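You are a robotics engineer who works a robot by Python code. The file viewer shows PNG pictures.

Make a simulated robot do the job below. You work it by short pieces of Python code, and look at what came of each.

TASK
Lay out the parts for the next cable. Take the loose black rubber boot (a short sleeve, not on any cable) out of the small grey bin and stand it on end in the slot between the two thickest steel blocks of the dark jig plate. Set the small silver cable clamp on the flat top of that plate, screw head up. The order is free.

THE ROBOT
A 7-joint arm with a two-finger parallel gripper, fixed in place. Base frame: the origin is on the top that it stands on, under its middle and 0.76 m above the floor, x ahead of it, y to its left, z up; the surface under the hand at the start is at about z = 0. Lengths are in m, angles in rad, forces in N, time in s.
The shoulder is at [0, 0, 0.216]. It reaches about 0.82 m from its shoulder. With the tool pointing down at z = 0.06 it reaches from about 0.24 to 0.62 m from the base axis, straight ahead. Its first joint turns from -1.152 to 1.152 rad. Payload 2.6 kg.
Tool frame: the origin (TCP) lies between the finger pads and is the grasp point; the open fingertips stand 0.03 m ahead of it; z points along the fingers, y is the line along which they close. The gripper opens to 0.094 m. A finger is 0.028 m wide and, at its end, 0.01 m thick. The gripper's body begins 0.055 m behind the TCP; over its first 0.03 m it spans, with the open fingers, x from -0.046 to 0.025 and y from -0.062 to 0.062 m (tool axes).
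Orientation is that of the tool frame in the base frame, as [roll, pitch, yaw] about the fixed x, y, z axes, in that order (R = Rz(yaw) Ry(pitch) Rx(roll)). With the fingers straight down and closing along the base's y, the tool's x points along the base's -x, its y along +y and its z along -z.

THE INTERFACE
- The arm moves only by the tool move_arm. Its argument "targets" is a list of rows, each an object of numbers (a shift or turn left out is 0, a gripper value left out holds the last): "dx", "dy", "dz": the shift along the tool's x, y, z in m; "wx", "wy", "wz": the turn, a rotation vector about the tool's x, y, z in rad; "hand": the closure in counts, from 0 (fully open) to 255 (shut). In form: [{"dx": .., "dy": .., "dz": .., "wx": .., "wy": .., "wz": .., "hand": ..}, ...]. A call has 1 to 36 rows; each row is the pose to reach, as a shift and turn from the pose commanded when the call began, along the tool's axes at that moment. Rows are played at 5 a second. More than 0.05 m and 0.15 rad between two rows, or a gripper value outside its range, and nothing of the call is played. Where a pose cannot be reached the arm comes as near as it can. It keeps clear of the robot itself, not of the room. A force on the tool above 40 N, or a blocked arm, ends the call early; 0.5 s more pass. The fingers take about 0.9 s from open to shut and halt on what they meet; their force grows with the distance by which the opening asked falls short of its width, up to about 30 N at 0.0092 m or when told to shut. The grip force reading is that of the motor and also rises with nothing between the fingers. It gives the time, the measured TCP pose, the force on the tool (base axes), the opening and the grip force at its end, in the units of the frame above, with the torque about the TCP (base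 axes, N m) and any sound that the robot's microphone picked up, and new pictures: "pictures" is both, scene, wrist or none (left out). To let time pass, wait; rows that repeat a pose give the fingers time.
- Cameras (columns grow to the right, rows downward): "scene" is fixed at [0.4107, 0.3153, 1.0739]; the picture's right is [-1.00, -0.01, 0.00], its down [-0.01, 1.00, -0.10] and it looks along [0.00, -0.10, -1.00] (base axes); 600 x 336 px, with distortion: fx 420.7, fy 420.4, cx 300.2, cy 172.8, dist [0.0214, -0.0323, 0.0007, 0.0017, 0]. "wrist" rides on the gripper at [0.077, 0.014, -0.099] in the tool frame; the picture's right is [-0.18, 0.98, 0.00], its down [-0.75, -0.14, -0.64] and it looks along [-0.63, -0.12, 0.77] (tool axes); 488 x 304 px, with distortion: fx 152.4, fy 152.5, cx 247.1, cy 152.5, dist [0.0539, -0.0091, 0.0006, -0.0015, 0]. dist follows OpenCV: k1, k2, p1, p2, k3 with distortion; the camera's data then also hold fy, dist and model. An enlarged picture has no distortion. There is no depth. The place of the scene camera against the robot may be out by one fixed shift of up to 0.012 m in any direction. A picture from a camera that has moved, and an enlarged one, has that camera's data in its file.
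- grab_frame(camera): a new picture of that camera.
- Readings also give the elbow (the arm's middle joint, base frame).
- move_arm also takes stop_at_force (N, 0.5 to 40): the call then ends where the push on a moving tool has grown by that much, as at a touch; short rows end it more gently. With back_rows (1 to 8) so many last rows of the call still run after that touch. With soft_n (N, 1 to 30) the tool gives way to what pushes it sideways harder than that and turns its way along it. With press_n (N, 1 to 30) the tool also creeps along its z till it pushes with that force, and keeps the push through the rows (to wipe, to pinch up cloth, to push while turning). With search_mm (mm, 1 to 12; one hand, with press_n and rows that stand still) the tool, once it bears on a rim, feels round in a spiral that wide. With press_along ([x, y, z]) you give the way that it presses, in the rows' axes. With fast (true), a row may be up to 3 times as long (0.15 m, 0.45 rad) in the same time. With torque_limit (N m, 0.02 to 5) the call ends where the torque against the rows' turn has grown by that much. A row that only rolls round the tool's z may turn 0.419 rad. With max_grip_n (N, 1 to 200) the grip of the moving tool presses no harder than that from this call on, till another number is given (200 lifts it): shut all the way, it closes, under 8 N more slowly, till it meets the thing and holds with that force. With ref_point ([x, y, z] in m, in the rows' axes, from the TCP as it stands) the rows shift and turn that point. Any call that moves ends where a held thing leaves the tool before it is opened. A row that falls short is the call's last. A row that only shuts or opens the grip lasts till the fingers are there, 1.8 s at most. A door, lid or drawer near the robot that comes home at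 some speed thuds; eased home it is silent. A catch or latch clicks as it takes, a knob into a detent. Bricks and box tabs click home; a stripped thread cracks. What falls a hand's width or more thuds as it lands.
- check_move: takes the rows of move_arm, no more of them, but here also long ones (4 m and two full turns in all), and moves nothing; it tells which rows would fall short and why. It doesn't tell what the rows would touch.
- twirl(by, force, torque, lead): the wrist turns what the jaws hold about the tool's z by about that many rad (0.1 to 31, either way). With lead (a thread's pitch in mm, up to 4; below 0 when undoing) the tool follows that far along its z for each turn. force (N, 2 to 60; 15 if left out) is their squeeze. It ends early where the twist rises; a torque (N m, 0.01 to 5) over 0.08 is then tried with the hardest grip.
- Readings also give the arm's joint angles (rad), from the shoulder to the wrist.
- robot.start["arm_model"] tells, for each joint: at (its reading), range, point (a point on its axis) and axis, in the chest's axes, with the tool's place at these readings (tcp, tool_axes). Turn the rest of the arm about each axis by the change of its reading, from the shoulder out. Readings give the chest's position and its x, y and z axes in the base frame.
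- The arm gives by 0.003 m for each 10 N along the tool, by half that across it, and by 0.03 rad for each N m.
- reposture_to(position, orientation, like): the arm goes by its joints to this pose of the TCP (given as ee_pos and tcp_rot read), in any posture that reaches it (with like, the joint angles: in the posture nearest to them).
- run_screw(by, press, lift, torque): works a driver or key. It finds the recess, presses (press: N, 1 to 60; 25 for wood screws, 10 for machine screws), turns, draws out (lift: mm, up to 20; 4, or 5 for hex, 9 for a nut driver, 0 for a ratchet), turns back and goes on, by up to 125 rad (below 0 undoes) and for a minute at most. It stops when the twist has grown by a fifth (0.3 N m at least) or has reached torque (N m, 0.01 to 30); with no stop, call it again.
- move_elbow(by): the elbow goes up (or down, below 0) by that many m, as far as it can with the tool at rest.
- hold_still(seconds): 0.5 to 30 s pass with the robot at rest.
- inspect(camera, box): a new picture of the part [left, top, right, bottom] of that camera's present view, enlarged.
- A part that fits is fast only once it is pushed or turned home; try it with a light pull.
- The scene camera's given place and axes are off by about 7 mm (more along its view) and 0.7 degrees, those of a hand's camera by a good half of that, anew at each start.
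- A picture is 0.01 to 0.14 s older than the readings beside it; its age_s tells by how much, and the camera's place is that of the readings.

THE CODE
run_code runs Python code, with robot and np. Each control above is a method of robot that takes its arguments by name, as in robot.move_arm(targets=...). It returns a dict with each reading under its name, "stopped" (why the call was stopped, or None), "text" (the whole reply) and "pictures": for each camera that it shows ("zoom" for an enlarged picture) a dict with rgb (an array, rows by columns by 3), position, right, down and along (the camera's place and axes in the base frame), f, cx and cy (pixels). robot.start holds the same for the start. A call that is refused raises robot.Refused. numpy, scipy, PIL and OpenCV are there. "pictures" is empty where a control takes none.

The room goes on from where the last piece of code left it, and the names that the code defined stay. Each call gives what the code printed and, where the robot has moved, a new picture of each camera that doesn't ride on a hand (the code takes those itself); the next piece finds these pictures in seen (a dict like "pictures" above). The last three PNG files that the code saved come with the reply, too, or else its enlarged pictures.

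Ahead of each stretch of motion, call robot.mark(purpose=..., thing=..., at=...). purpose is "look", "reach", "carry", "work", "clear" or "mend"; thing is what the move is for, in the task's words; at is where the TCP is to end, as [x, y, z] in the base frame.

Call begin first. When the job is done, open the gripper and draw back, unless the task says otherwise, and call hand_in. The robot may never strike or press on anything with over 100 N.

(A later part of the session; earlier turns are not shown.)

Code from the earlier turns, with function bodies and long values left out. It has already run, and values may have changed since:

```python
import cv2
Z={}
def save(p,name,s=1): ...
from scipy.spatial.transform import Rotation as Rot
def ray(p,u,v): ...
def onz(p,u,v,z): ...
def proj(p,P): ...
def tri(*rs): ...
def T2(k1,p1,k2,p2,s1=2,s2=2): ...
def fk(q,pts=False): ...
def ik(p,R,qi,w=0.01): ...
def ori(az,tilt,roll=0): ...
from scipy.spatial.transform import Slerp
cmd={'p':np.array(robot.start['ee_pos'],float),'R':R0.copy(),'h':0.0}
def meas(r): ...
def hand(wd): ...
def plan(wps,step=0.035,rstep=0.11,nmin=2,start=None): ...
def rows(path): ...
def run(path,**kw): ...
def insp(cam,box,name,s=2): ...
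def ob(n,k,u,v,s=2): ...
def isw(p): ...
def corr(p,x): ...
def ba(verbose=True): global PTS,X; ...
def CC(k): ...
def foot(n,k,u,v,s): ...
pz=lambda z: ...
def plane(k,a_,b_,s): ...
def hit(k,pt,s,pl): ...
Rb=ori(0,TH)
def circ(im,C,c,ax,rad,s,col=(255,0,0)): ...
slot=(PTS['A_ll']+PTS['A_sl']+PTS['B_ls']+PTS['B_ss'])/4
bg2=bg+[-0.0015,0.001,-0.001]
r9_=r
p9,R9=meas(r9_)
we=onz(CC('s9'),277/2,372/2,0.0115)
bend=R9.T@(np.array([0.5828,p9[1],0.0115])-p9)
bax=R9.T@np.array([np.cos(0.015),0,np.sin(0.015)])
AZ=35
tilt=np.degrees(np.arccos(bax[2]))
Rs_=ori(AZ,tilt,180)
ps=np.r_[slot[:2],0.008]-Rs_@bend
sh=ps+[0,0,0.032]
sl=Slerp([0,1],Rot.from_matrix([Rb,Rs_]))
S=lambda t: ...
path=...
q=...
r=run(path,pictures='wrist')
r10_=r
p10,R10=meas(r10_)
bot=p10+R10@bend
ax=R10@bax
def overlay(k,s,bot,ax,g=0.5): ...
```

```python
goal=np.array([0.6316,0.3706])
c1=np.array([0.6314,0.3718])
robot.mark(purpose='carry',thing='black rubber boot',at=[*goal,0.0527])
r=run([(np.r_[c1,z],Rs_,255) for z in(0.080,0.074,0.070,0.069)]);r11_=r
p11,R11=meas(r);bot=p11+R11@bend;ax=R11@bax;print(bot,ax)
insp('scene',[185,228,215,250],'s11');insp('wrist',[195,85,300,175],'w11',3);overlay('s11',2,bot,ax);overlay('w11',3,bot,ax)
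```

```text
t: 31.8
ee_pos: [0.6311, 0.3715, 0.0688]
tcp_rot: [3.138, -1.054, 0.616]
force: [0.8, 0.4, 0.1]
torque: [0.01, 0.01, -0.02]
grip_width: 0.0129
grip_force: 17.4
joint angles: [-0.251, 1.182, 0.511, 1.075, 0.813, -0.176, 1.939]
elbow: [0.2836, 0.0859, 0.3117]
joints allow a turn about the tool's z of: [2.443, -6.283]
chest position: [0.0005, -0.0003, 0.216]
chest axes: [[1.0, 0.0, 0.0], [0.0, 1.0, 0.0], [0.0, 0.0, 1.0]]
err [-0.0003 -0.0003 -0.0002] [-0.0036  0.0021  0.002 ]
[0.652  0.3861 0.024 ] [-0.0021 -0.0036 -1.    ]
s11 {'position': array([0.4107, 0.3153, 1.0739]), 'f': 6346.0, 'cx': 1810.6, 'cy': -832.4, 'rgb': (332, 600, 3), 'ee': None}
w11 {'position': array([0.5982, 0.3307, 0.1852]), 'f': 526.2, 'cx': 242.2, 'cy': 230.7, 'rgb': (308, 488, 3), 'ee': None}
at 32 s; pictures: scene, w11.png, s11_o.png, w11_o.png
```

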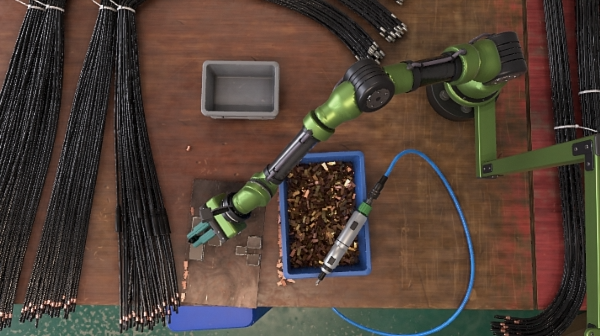

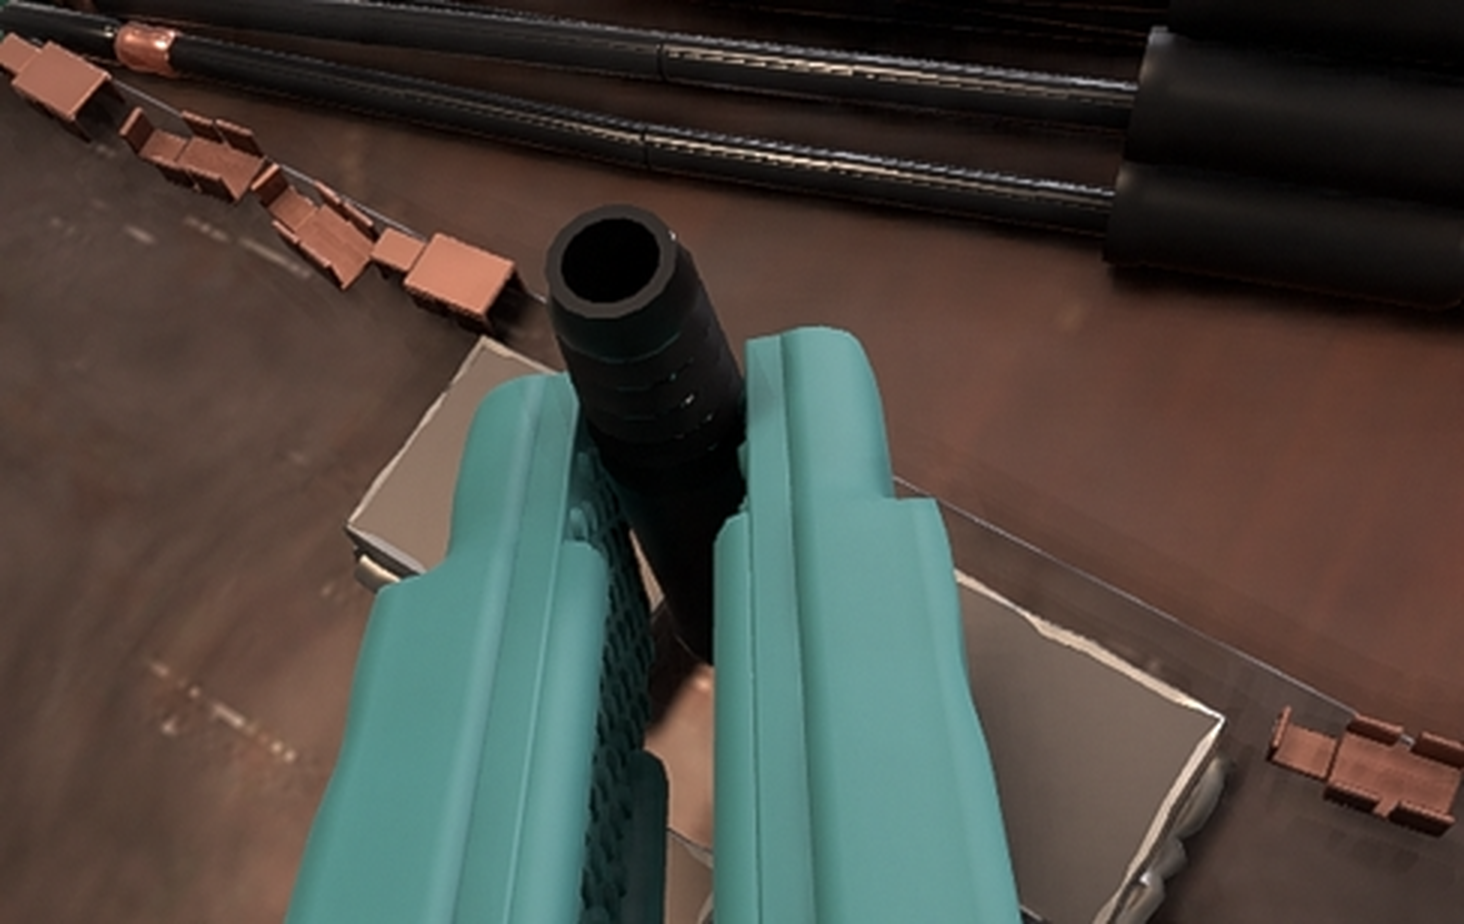

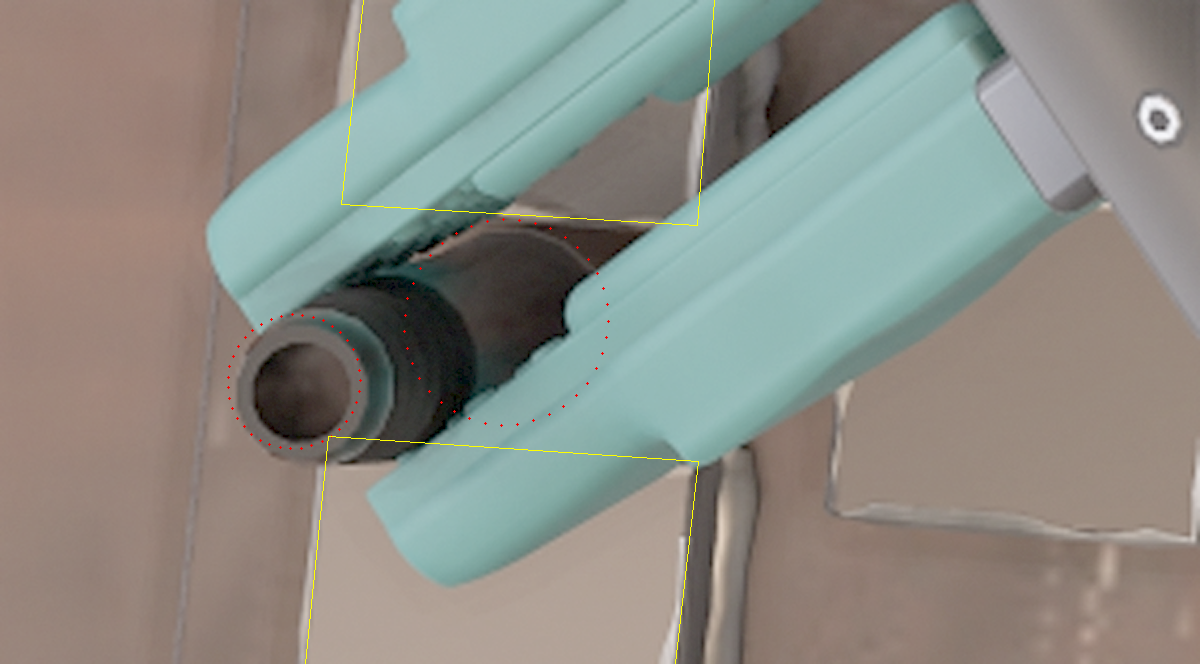

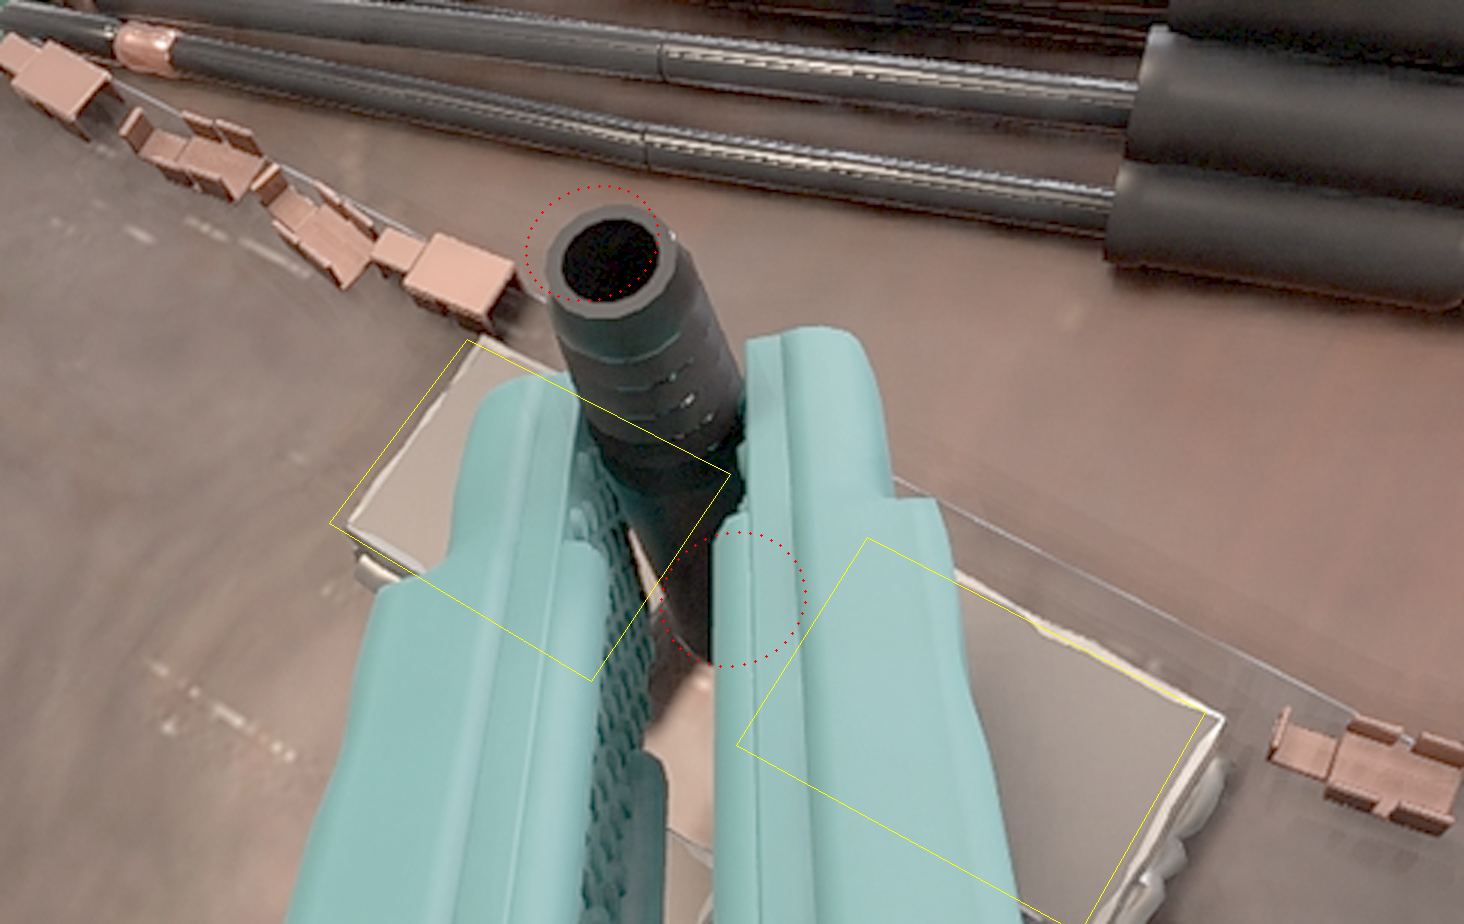

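```python
c2=c1+[0,0.0006]
r=run([(np.r_[c2,z],Rs_,255) for z in(0.067,0.064,0.061,0.058,0.056,0.0545,0.053,0.0515,0.050,0.049)],stop_at_force=2.5);r12_=r
p12,R12=meas(r);bot=p12+R12@bend;ax=R12@bax;print(bot,ax)
insp('scene',[185,228,215,250],'s12');insp('wrist',[195,85,300,175],'w12',3);overlay('s12',2,bot,ax);overlay('w12',3,bot,ax)
```

```text
t: 34.2
ee_pos: [0.6319, 0.3713, 0.053]
tcp_rot: [3.14, -1.054, 0.616]
force: [0.1, -0.3, 1.2]
torque: [-0.02, -0.01, -0.02]
grip_width: 0.0129
grip_force: 18.1
joint angles: [-0.234, 1.23, 0.557, 1.056, 0.773, -0.201, 1.941]
elbow: [0.2874, 0.0849, 0.2959]
joints allow a turn about the tool's z of: [2.269, -6.283]
chest position: [0.0005, -0.0003, 0.216]
chest axes: [[1.0, 0.0, 0.0], [0.0, 1.0, 0.0], [0.0, 0.0, 1.0]]
stopped in row 10: the force on the tool changed by as much as was asked; the commanded pose now lies on the row's line, as far along as the tool got
err [ 0.0005 -0.0011  0.004 ] [-0.0028  0.0027  0.0037]
[0.6528 0.386  0.0082] [-0.0027 -0.0028 -1.    ]
s12 {'position': array([0.4107, 0.3153, 1.0739]), 'f': 6346.0, 'cx': 1810.6, 'cy': -832.4, 'rgb': (332, 600, 3), 'ee': None}
w12 {'position': array([0.6015, 0.3311, 0.1688]), 'f': 526.2, 'cx': 242.2, 'cy': 230.7, 'rgb': (308, 488, 3), 'ee': None}
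at 34 s; pictures: scene, w12.png, s12_o.png, w12_o.png
```

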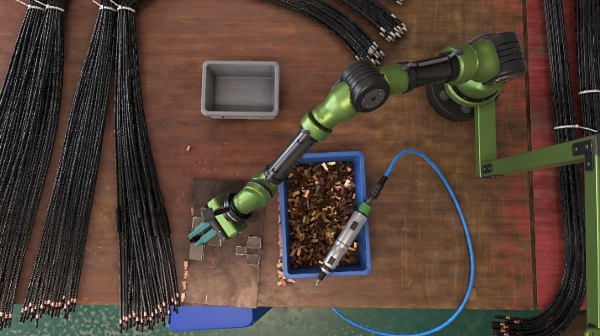

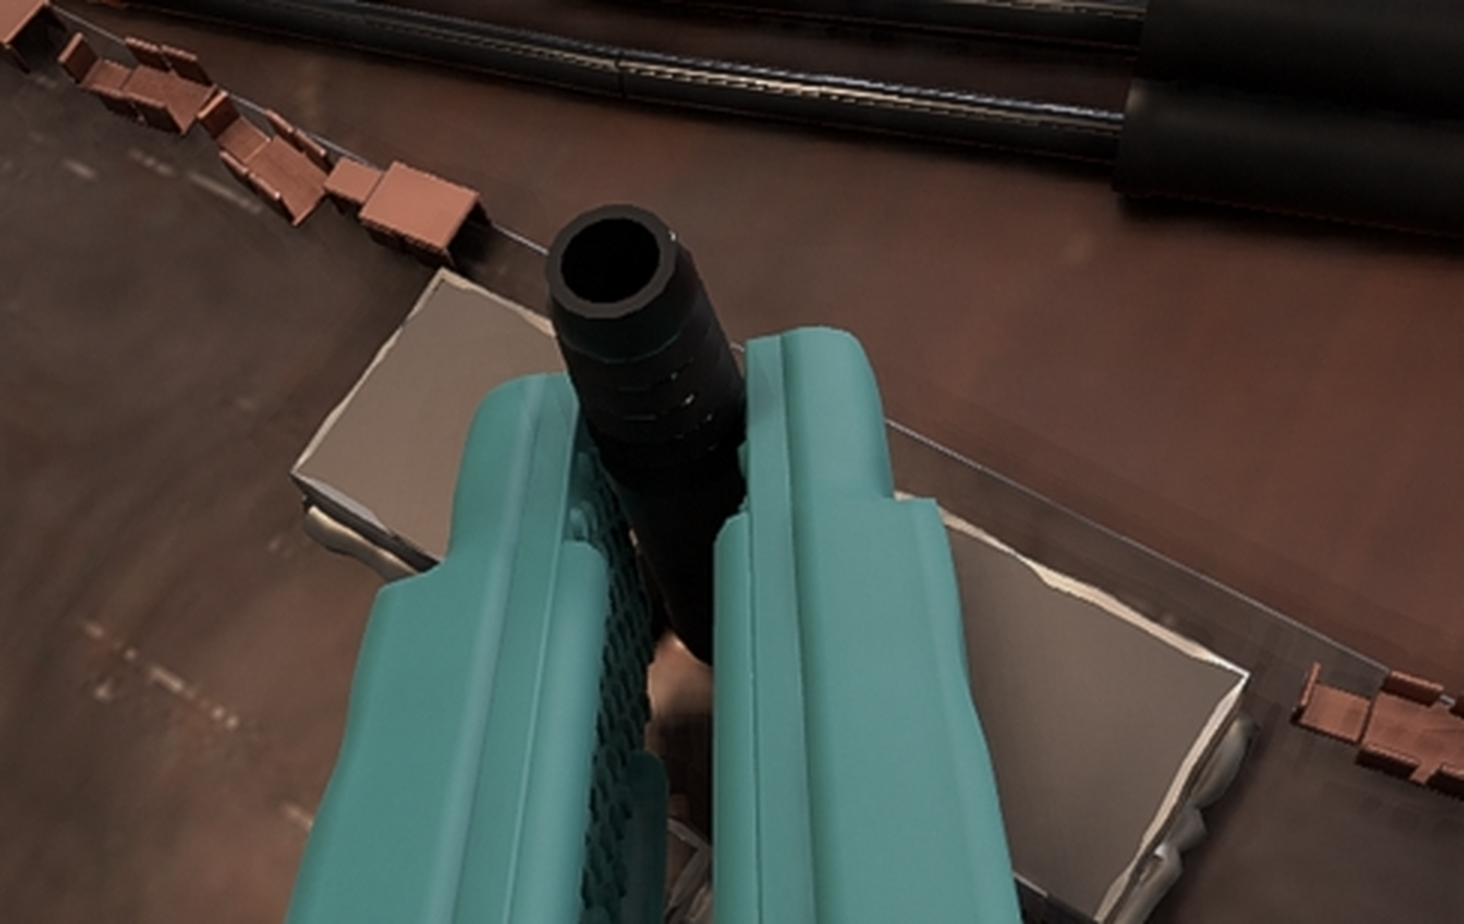

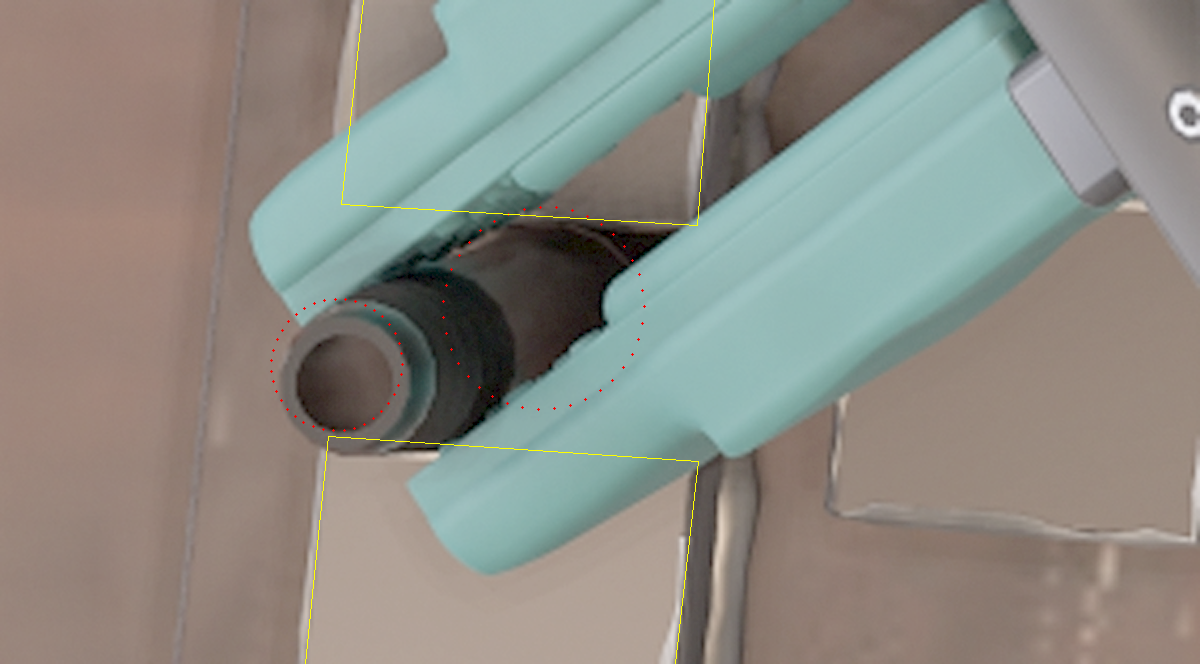

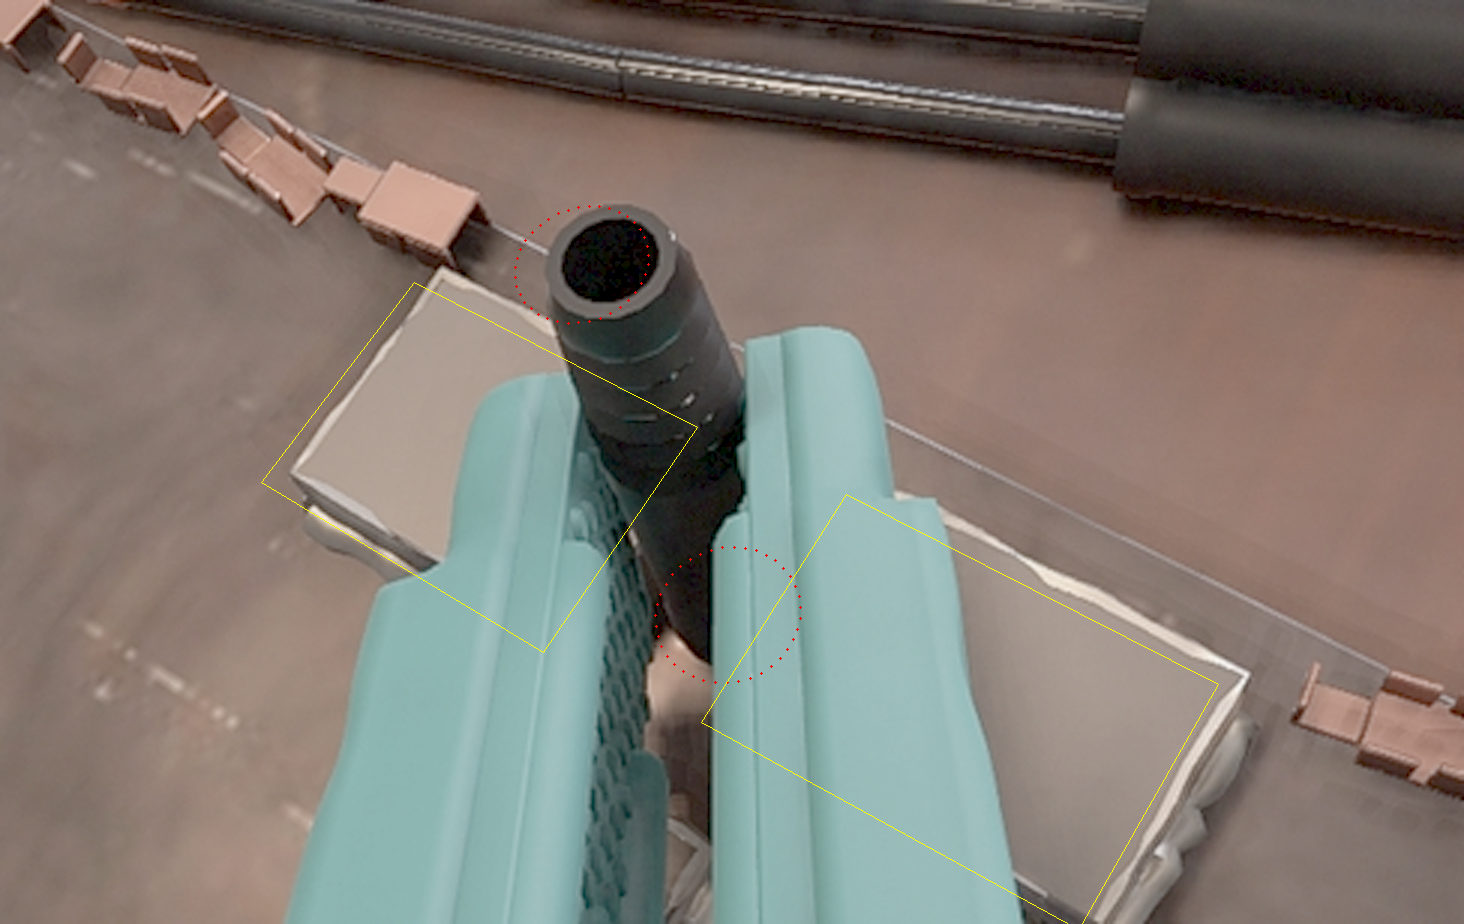

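```python
cmd['R']=Rs_.copy();p0=cmd['p'].copy();t=Rs_[:,2]
pe=p0-0.075*t+[0,0,0.06]
robot.mark(purpose='clear',thing='black rubber boot',at=pe.tolist())
r=run([(p0,Rs_,hand(0.02)),(p0,Rs_,hand(0.045))])
insp('wrist',[195,85,300,175],'w13',2)
path=plan([(p0-0.035*t+[0,0,0.008],Rs_,hand(0.06)),(pe,Rs_,0)],step=0.022)
r=run(path,pictures='wrist');save(r['pictures']['wrist'],'w14.png',2);r14_=r
insp('scene',[175,180,265,260],'s14');
```

```text
t: 35.6
ee_pos: [0.6318, 0.3714, 0.0528]
tcp_rot: [3.14, -1.054, 0.616]
force: [0.8, 0.4, -0.6]
mean force: [-0.01, 0.14, 0.2]
torque: [-0.01, 0.02, -0.01]
grip_width: 0.045
grip_force: 0.1
joint angles: [-0.234, 1.23, 0.557, 1.056, 0.773, -0.201, 1.941]
elbow: [0.2874, 0.0849, 0.2959]
joints allow a turn about the tool's z of: [2.269, -6.283]
chest position: [0.0005, -0.0003, 0.216]
chest axes: [[1.0, 0.0, 0.0], [0.0, 1.0, 0.0], [0.0, 0.0, 1.0]]
err [-0.0001  0.0001 -0.0002] [-0.0028  0.0027  0.0037]
w13 {'position': array([0.6014, 0.3311, 0.1686]), 'f': 526.2, 'cx': 242.2, 'cy': 230.7, 'rgb': (308, 488, 3), 'ee': None}
t: 37.6
ee_pos: [0.5777, 0.3332, 0.1514]
tcp_rot: [3.139, -1.061, 0.612]
force: [0.9, -1.4, -1.0]
torque: [0.03, -0.01, 0.04]
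grip_width: 0.094
grip_force: 0.1
joint angles: [-0.068, 0.873, 0.656, 1.48, 0.833, -0.278, 1.995]
elbow: [0.2489, 0.0327, 0.3961]
joints allow a turn about the tool's z of: [2.094, -6.283]
chest position: [0.0005, -0.0003, 0.216]
chest axes: [[1.0, 0.0, 0.0], [0.0, 1.0, 0.0], [0.0, 0.0, 1.0]]
err [-0.0007 -0.0006  0.0016] [ 0.0008 -0.0033 -0.0011]
s14 {'position': array([0.4107, 0.3153, 1.0739]), 'f': 1744.6, 'cx': 632.4, 'cy': -29.7, 'rgb': (332, 600, 3), 'ee': None}
at 38 s; pictures: scene, w13.png, w14.png, s14.png
```

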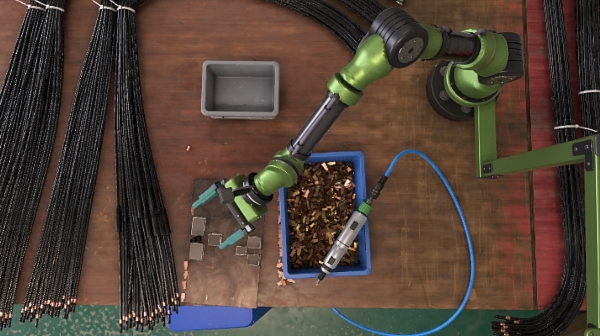

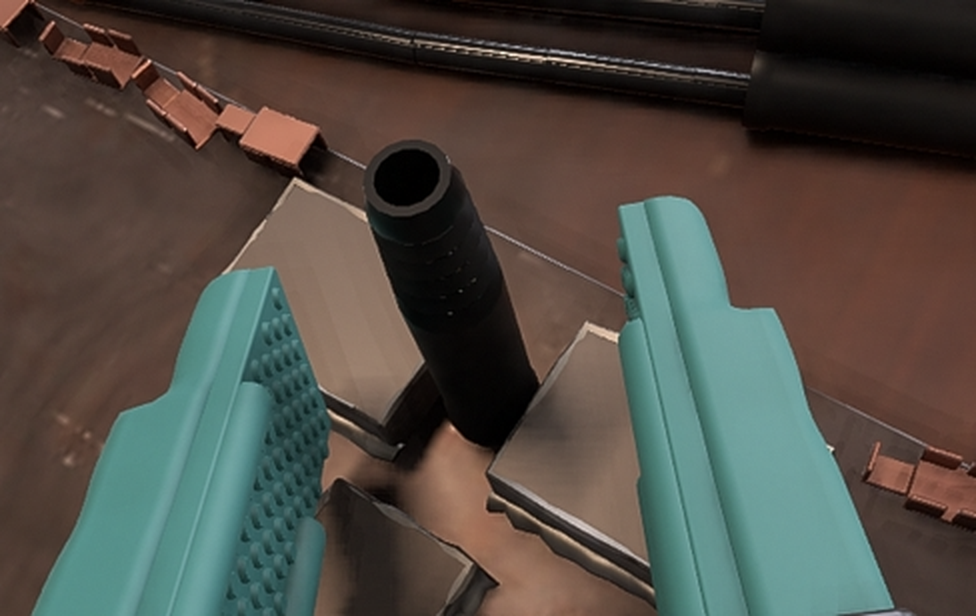

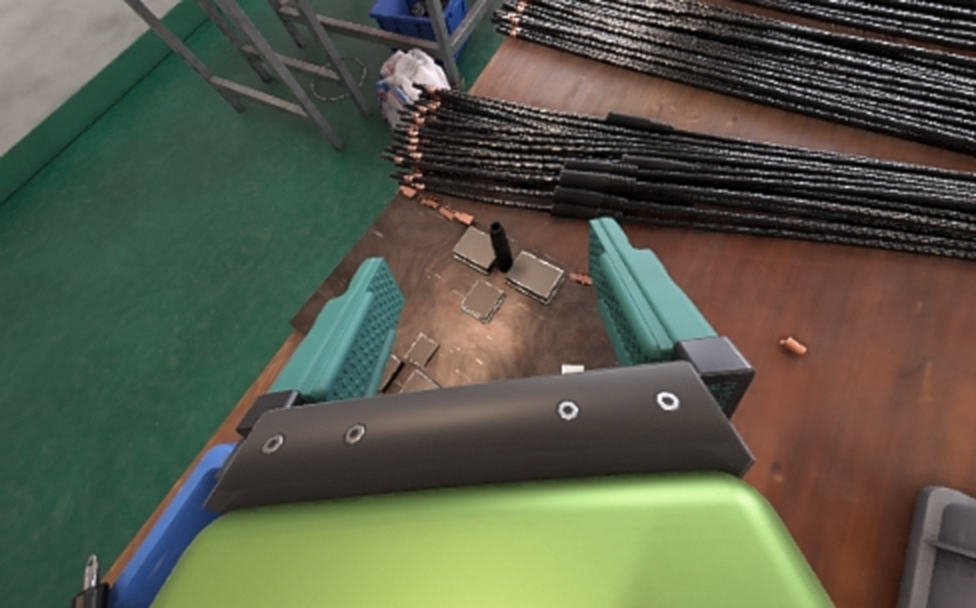

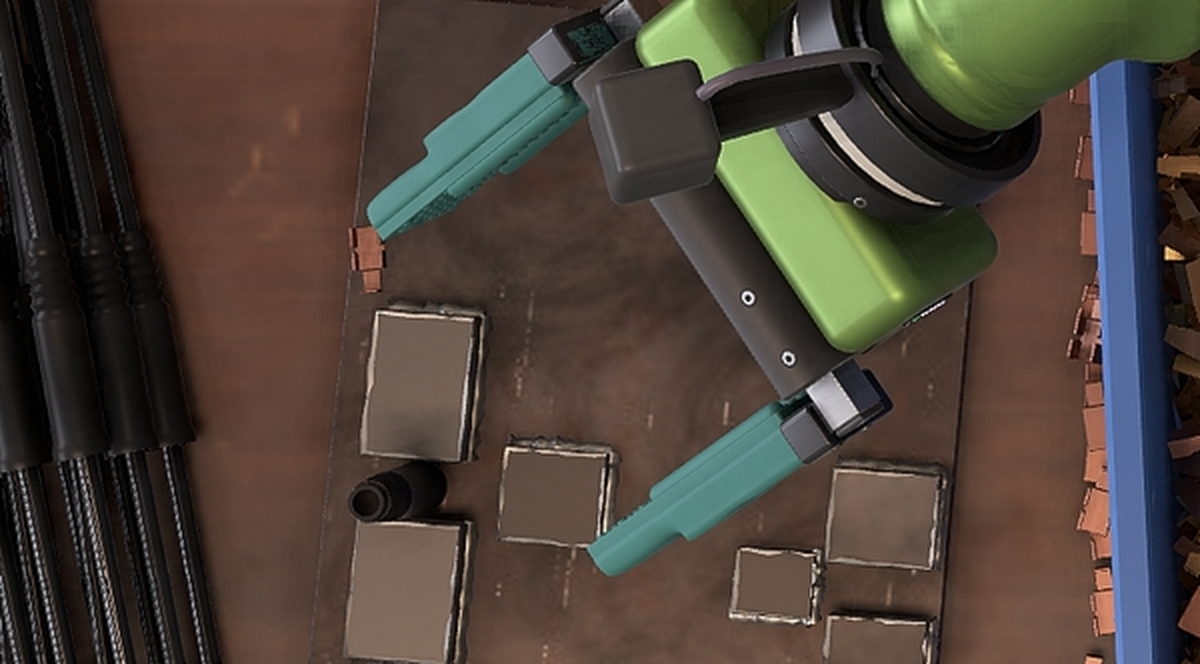

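```python
p=insp('wrist',[268,172,304,194],'w15',2)
C=CC('w15');Rz=Rot.from_euler('z',26,degrees=True).as_matrix()
print([2*proj(C,np.array([0.5815,0.288,0.025])+Rz@[0.0128,s*0.0078,0]) for s in(-1,1)])
insp('scene',[190,45,290,125],'bin2',1)
save(np.hstack([Z['bin']['rgb'],Z['bin2']['rgb']]),'bins.png')
save(Z['w7']['rgb'][20:80,440:488],'clamp_w7.png',10)
```

```text
w15 {'position': array([0.5458, 0.2944, 0.2669]), 'f': 2081.9, 'cx': -284.3, 'cy': -259.8, 'rgb': (308, 488, 3), 'ee': None}
[array([622.8622, 308.0906]), array([337.2619, 298.7099])]
bin2 {'position': array([0.4107, 0.3153, 1.0739]), 'f': 1748.3, 'cx': 550.1, 'cy': 530.7, 'rgb': (332, 600, 3), 'ee': None}
at 38 s; pictures: bin2.png, bins.png, clamp_w7.png
```

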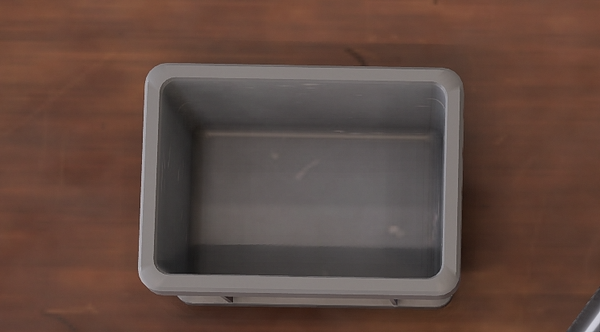

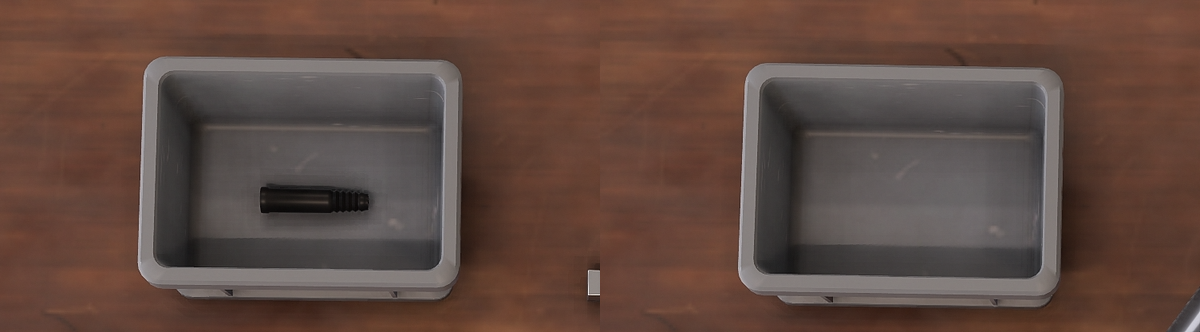

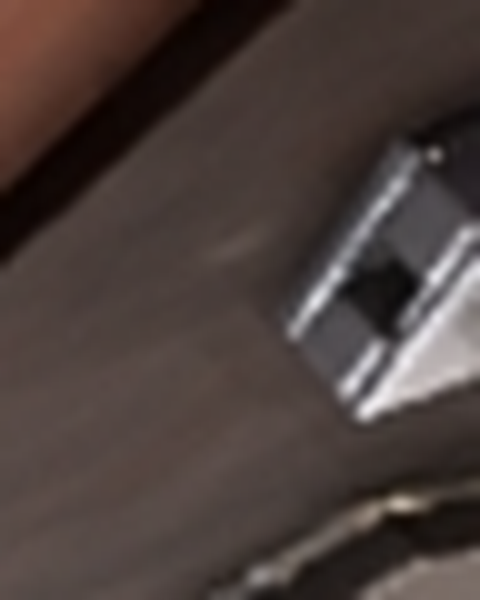

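View /workdir/runs/start0/w15.png

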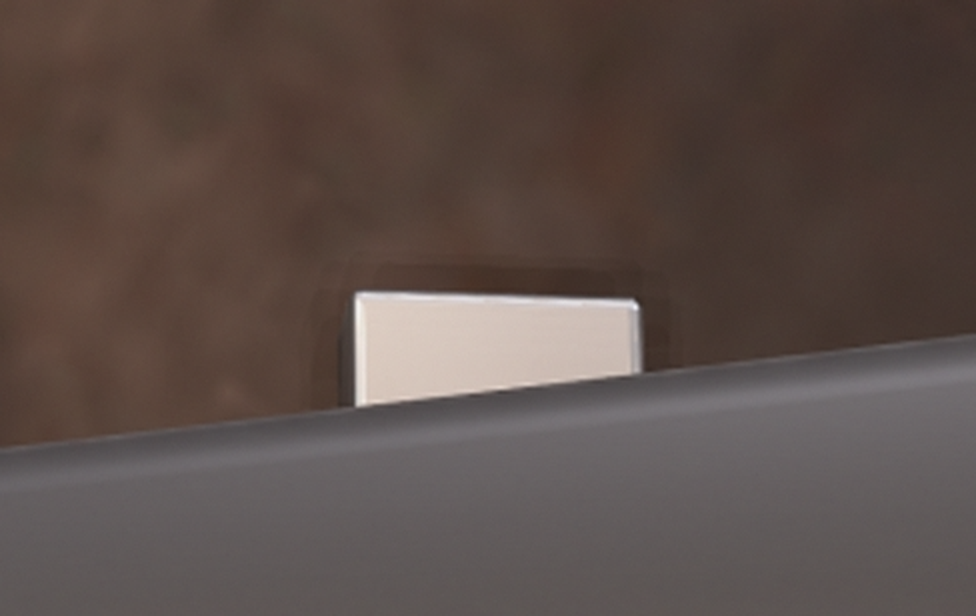

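Request:
hand_in()

```text
Handed in.
```

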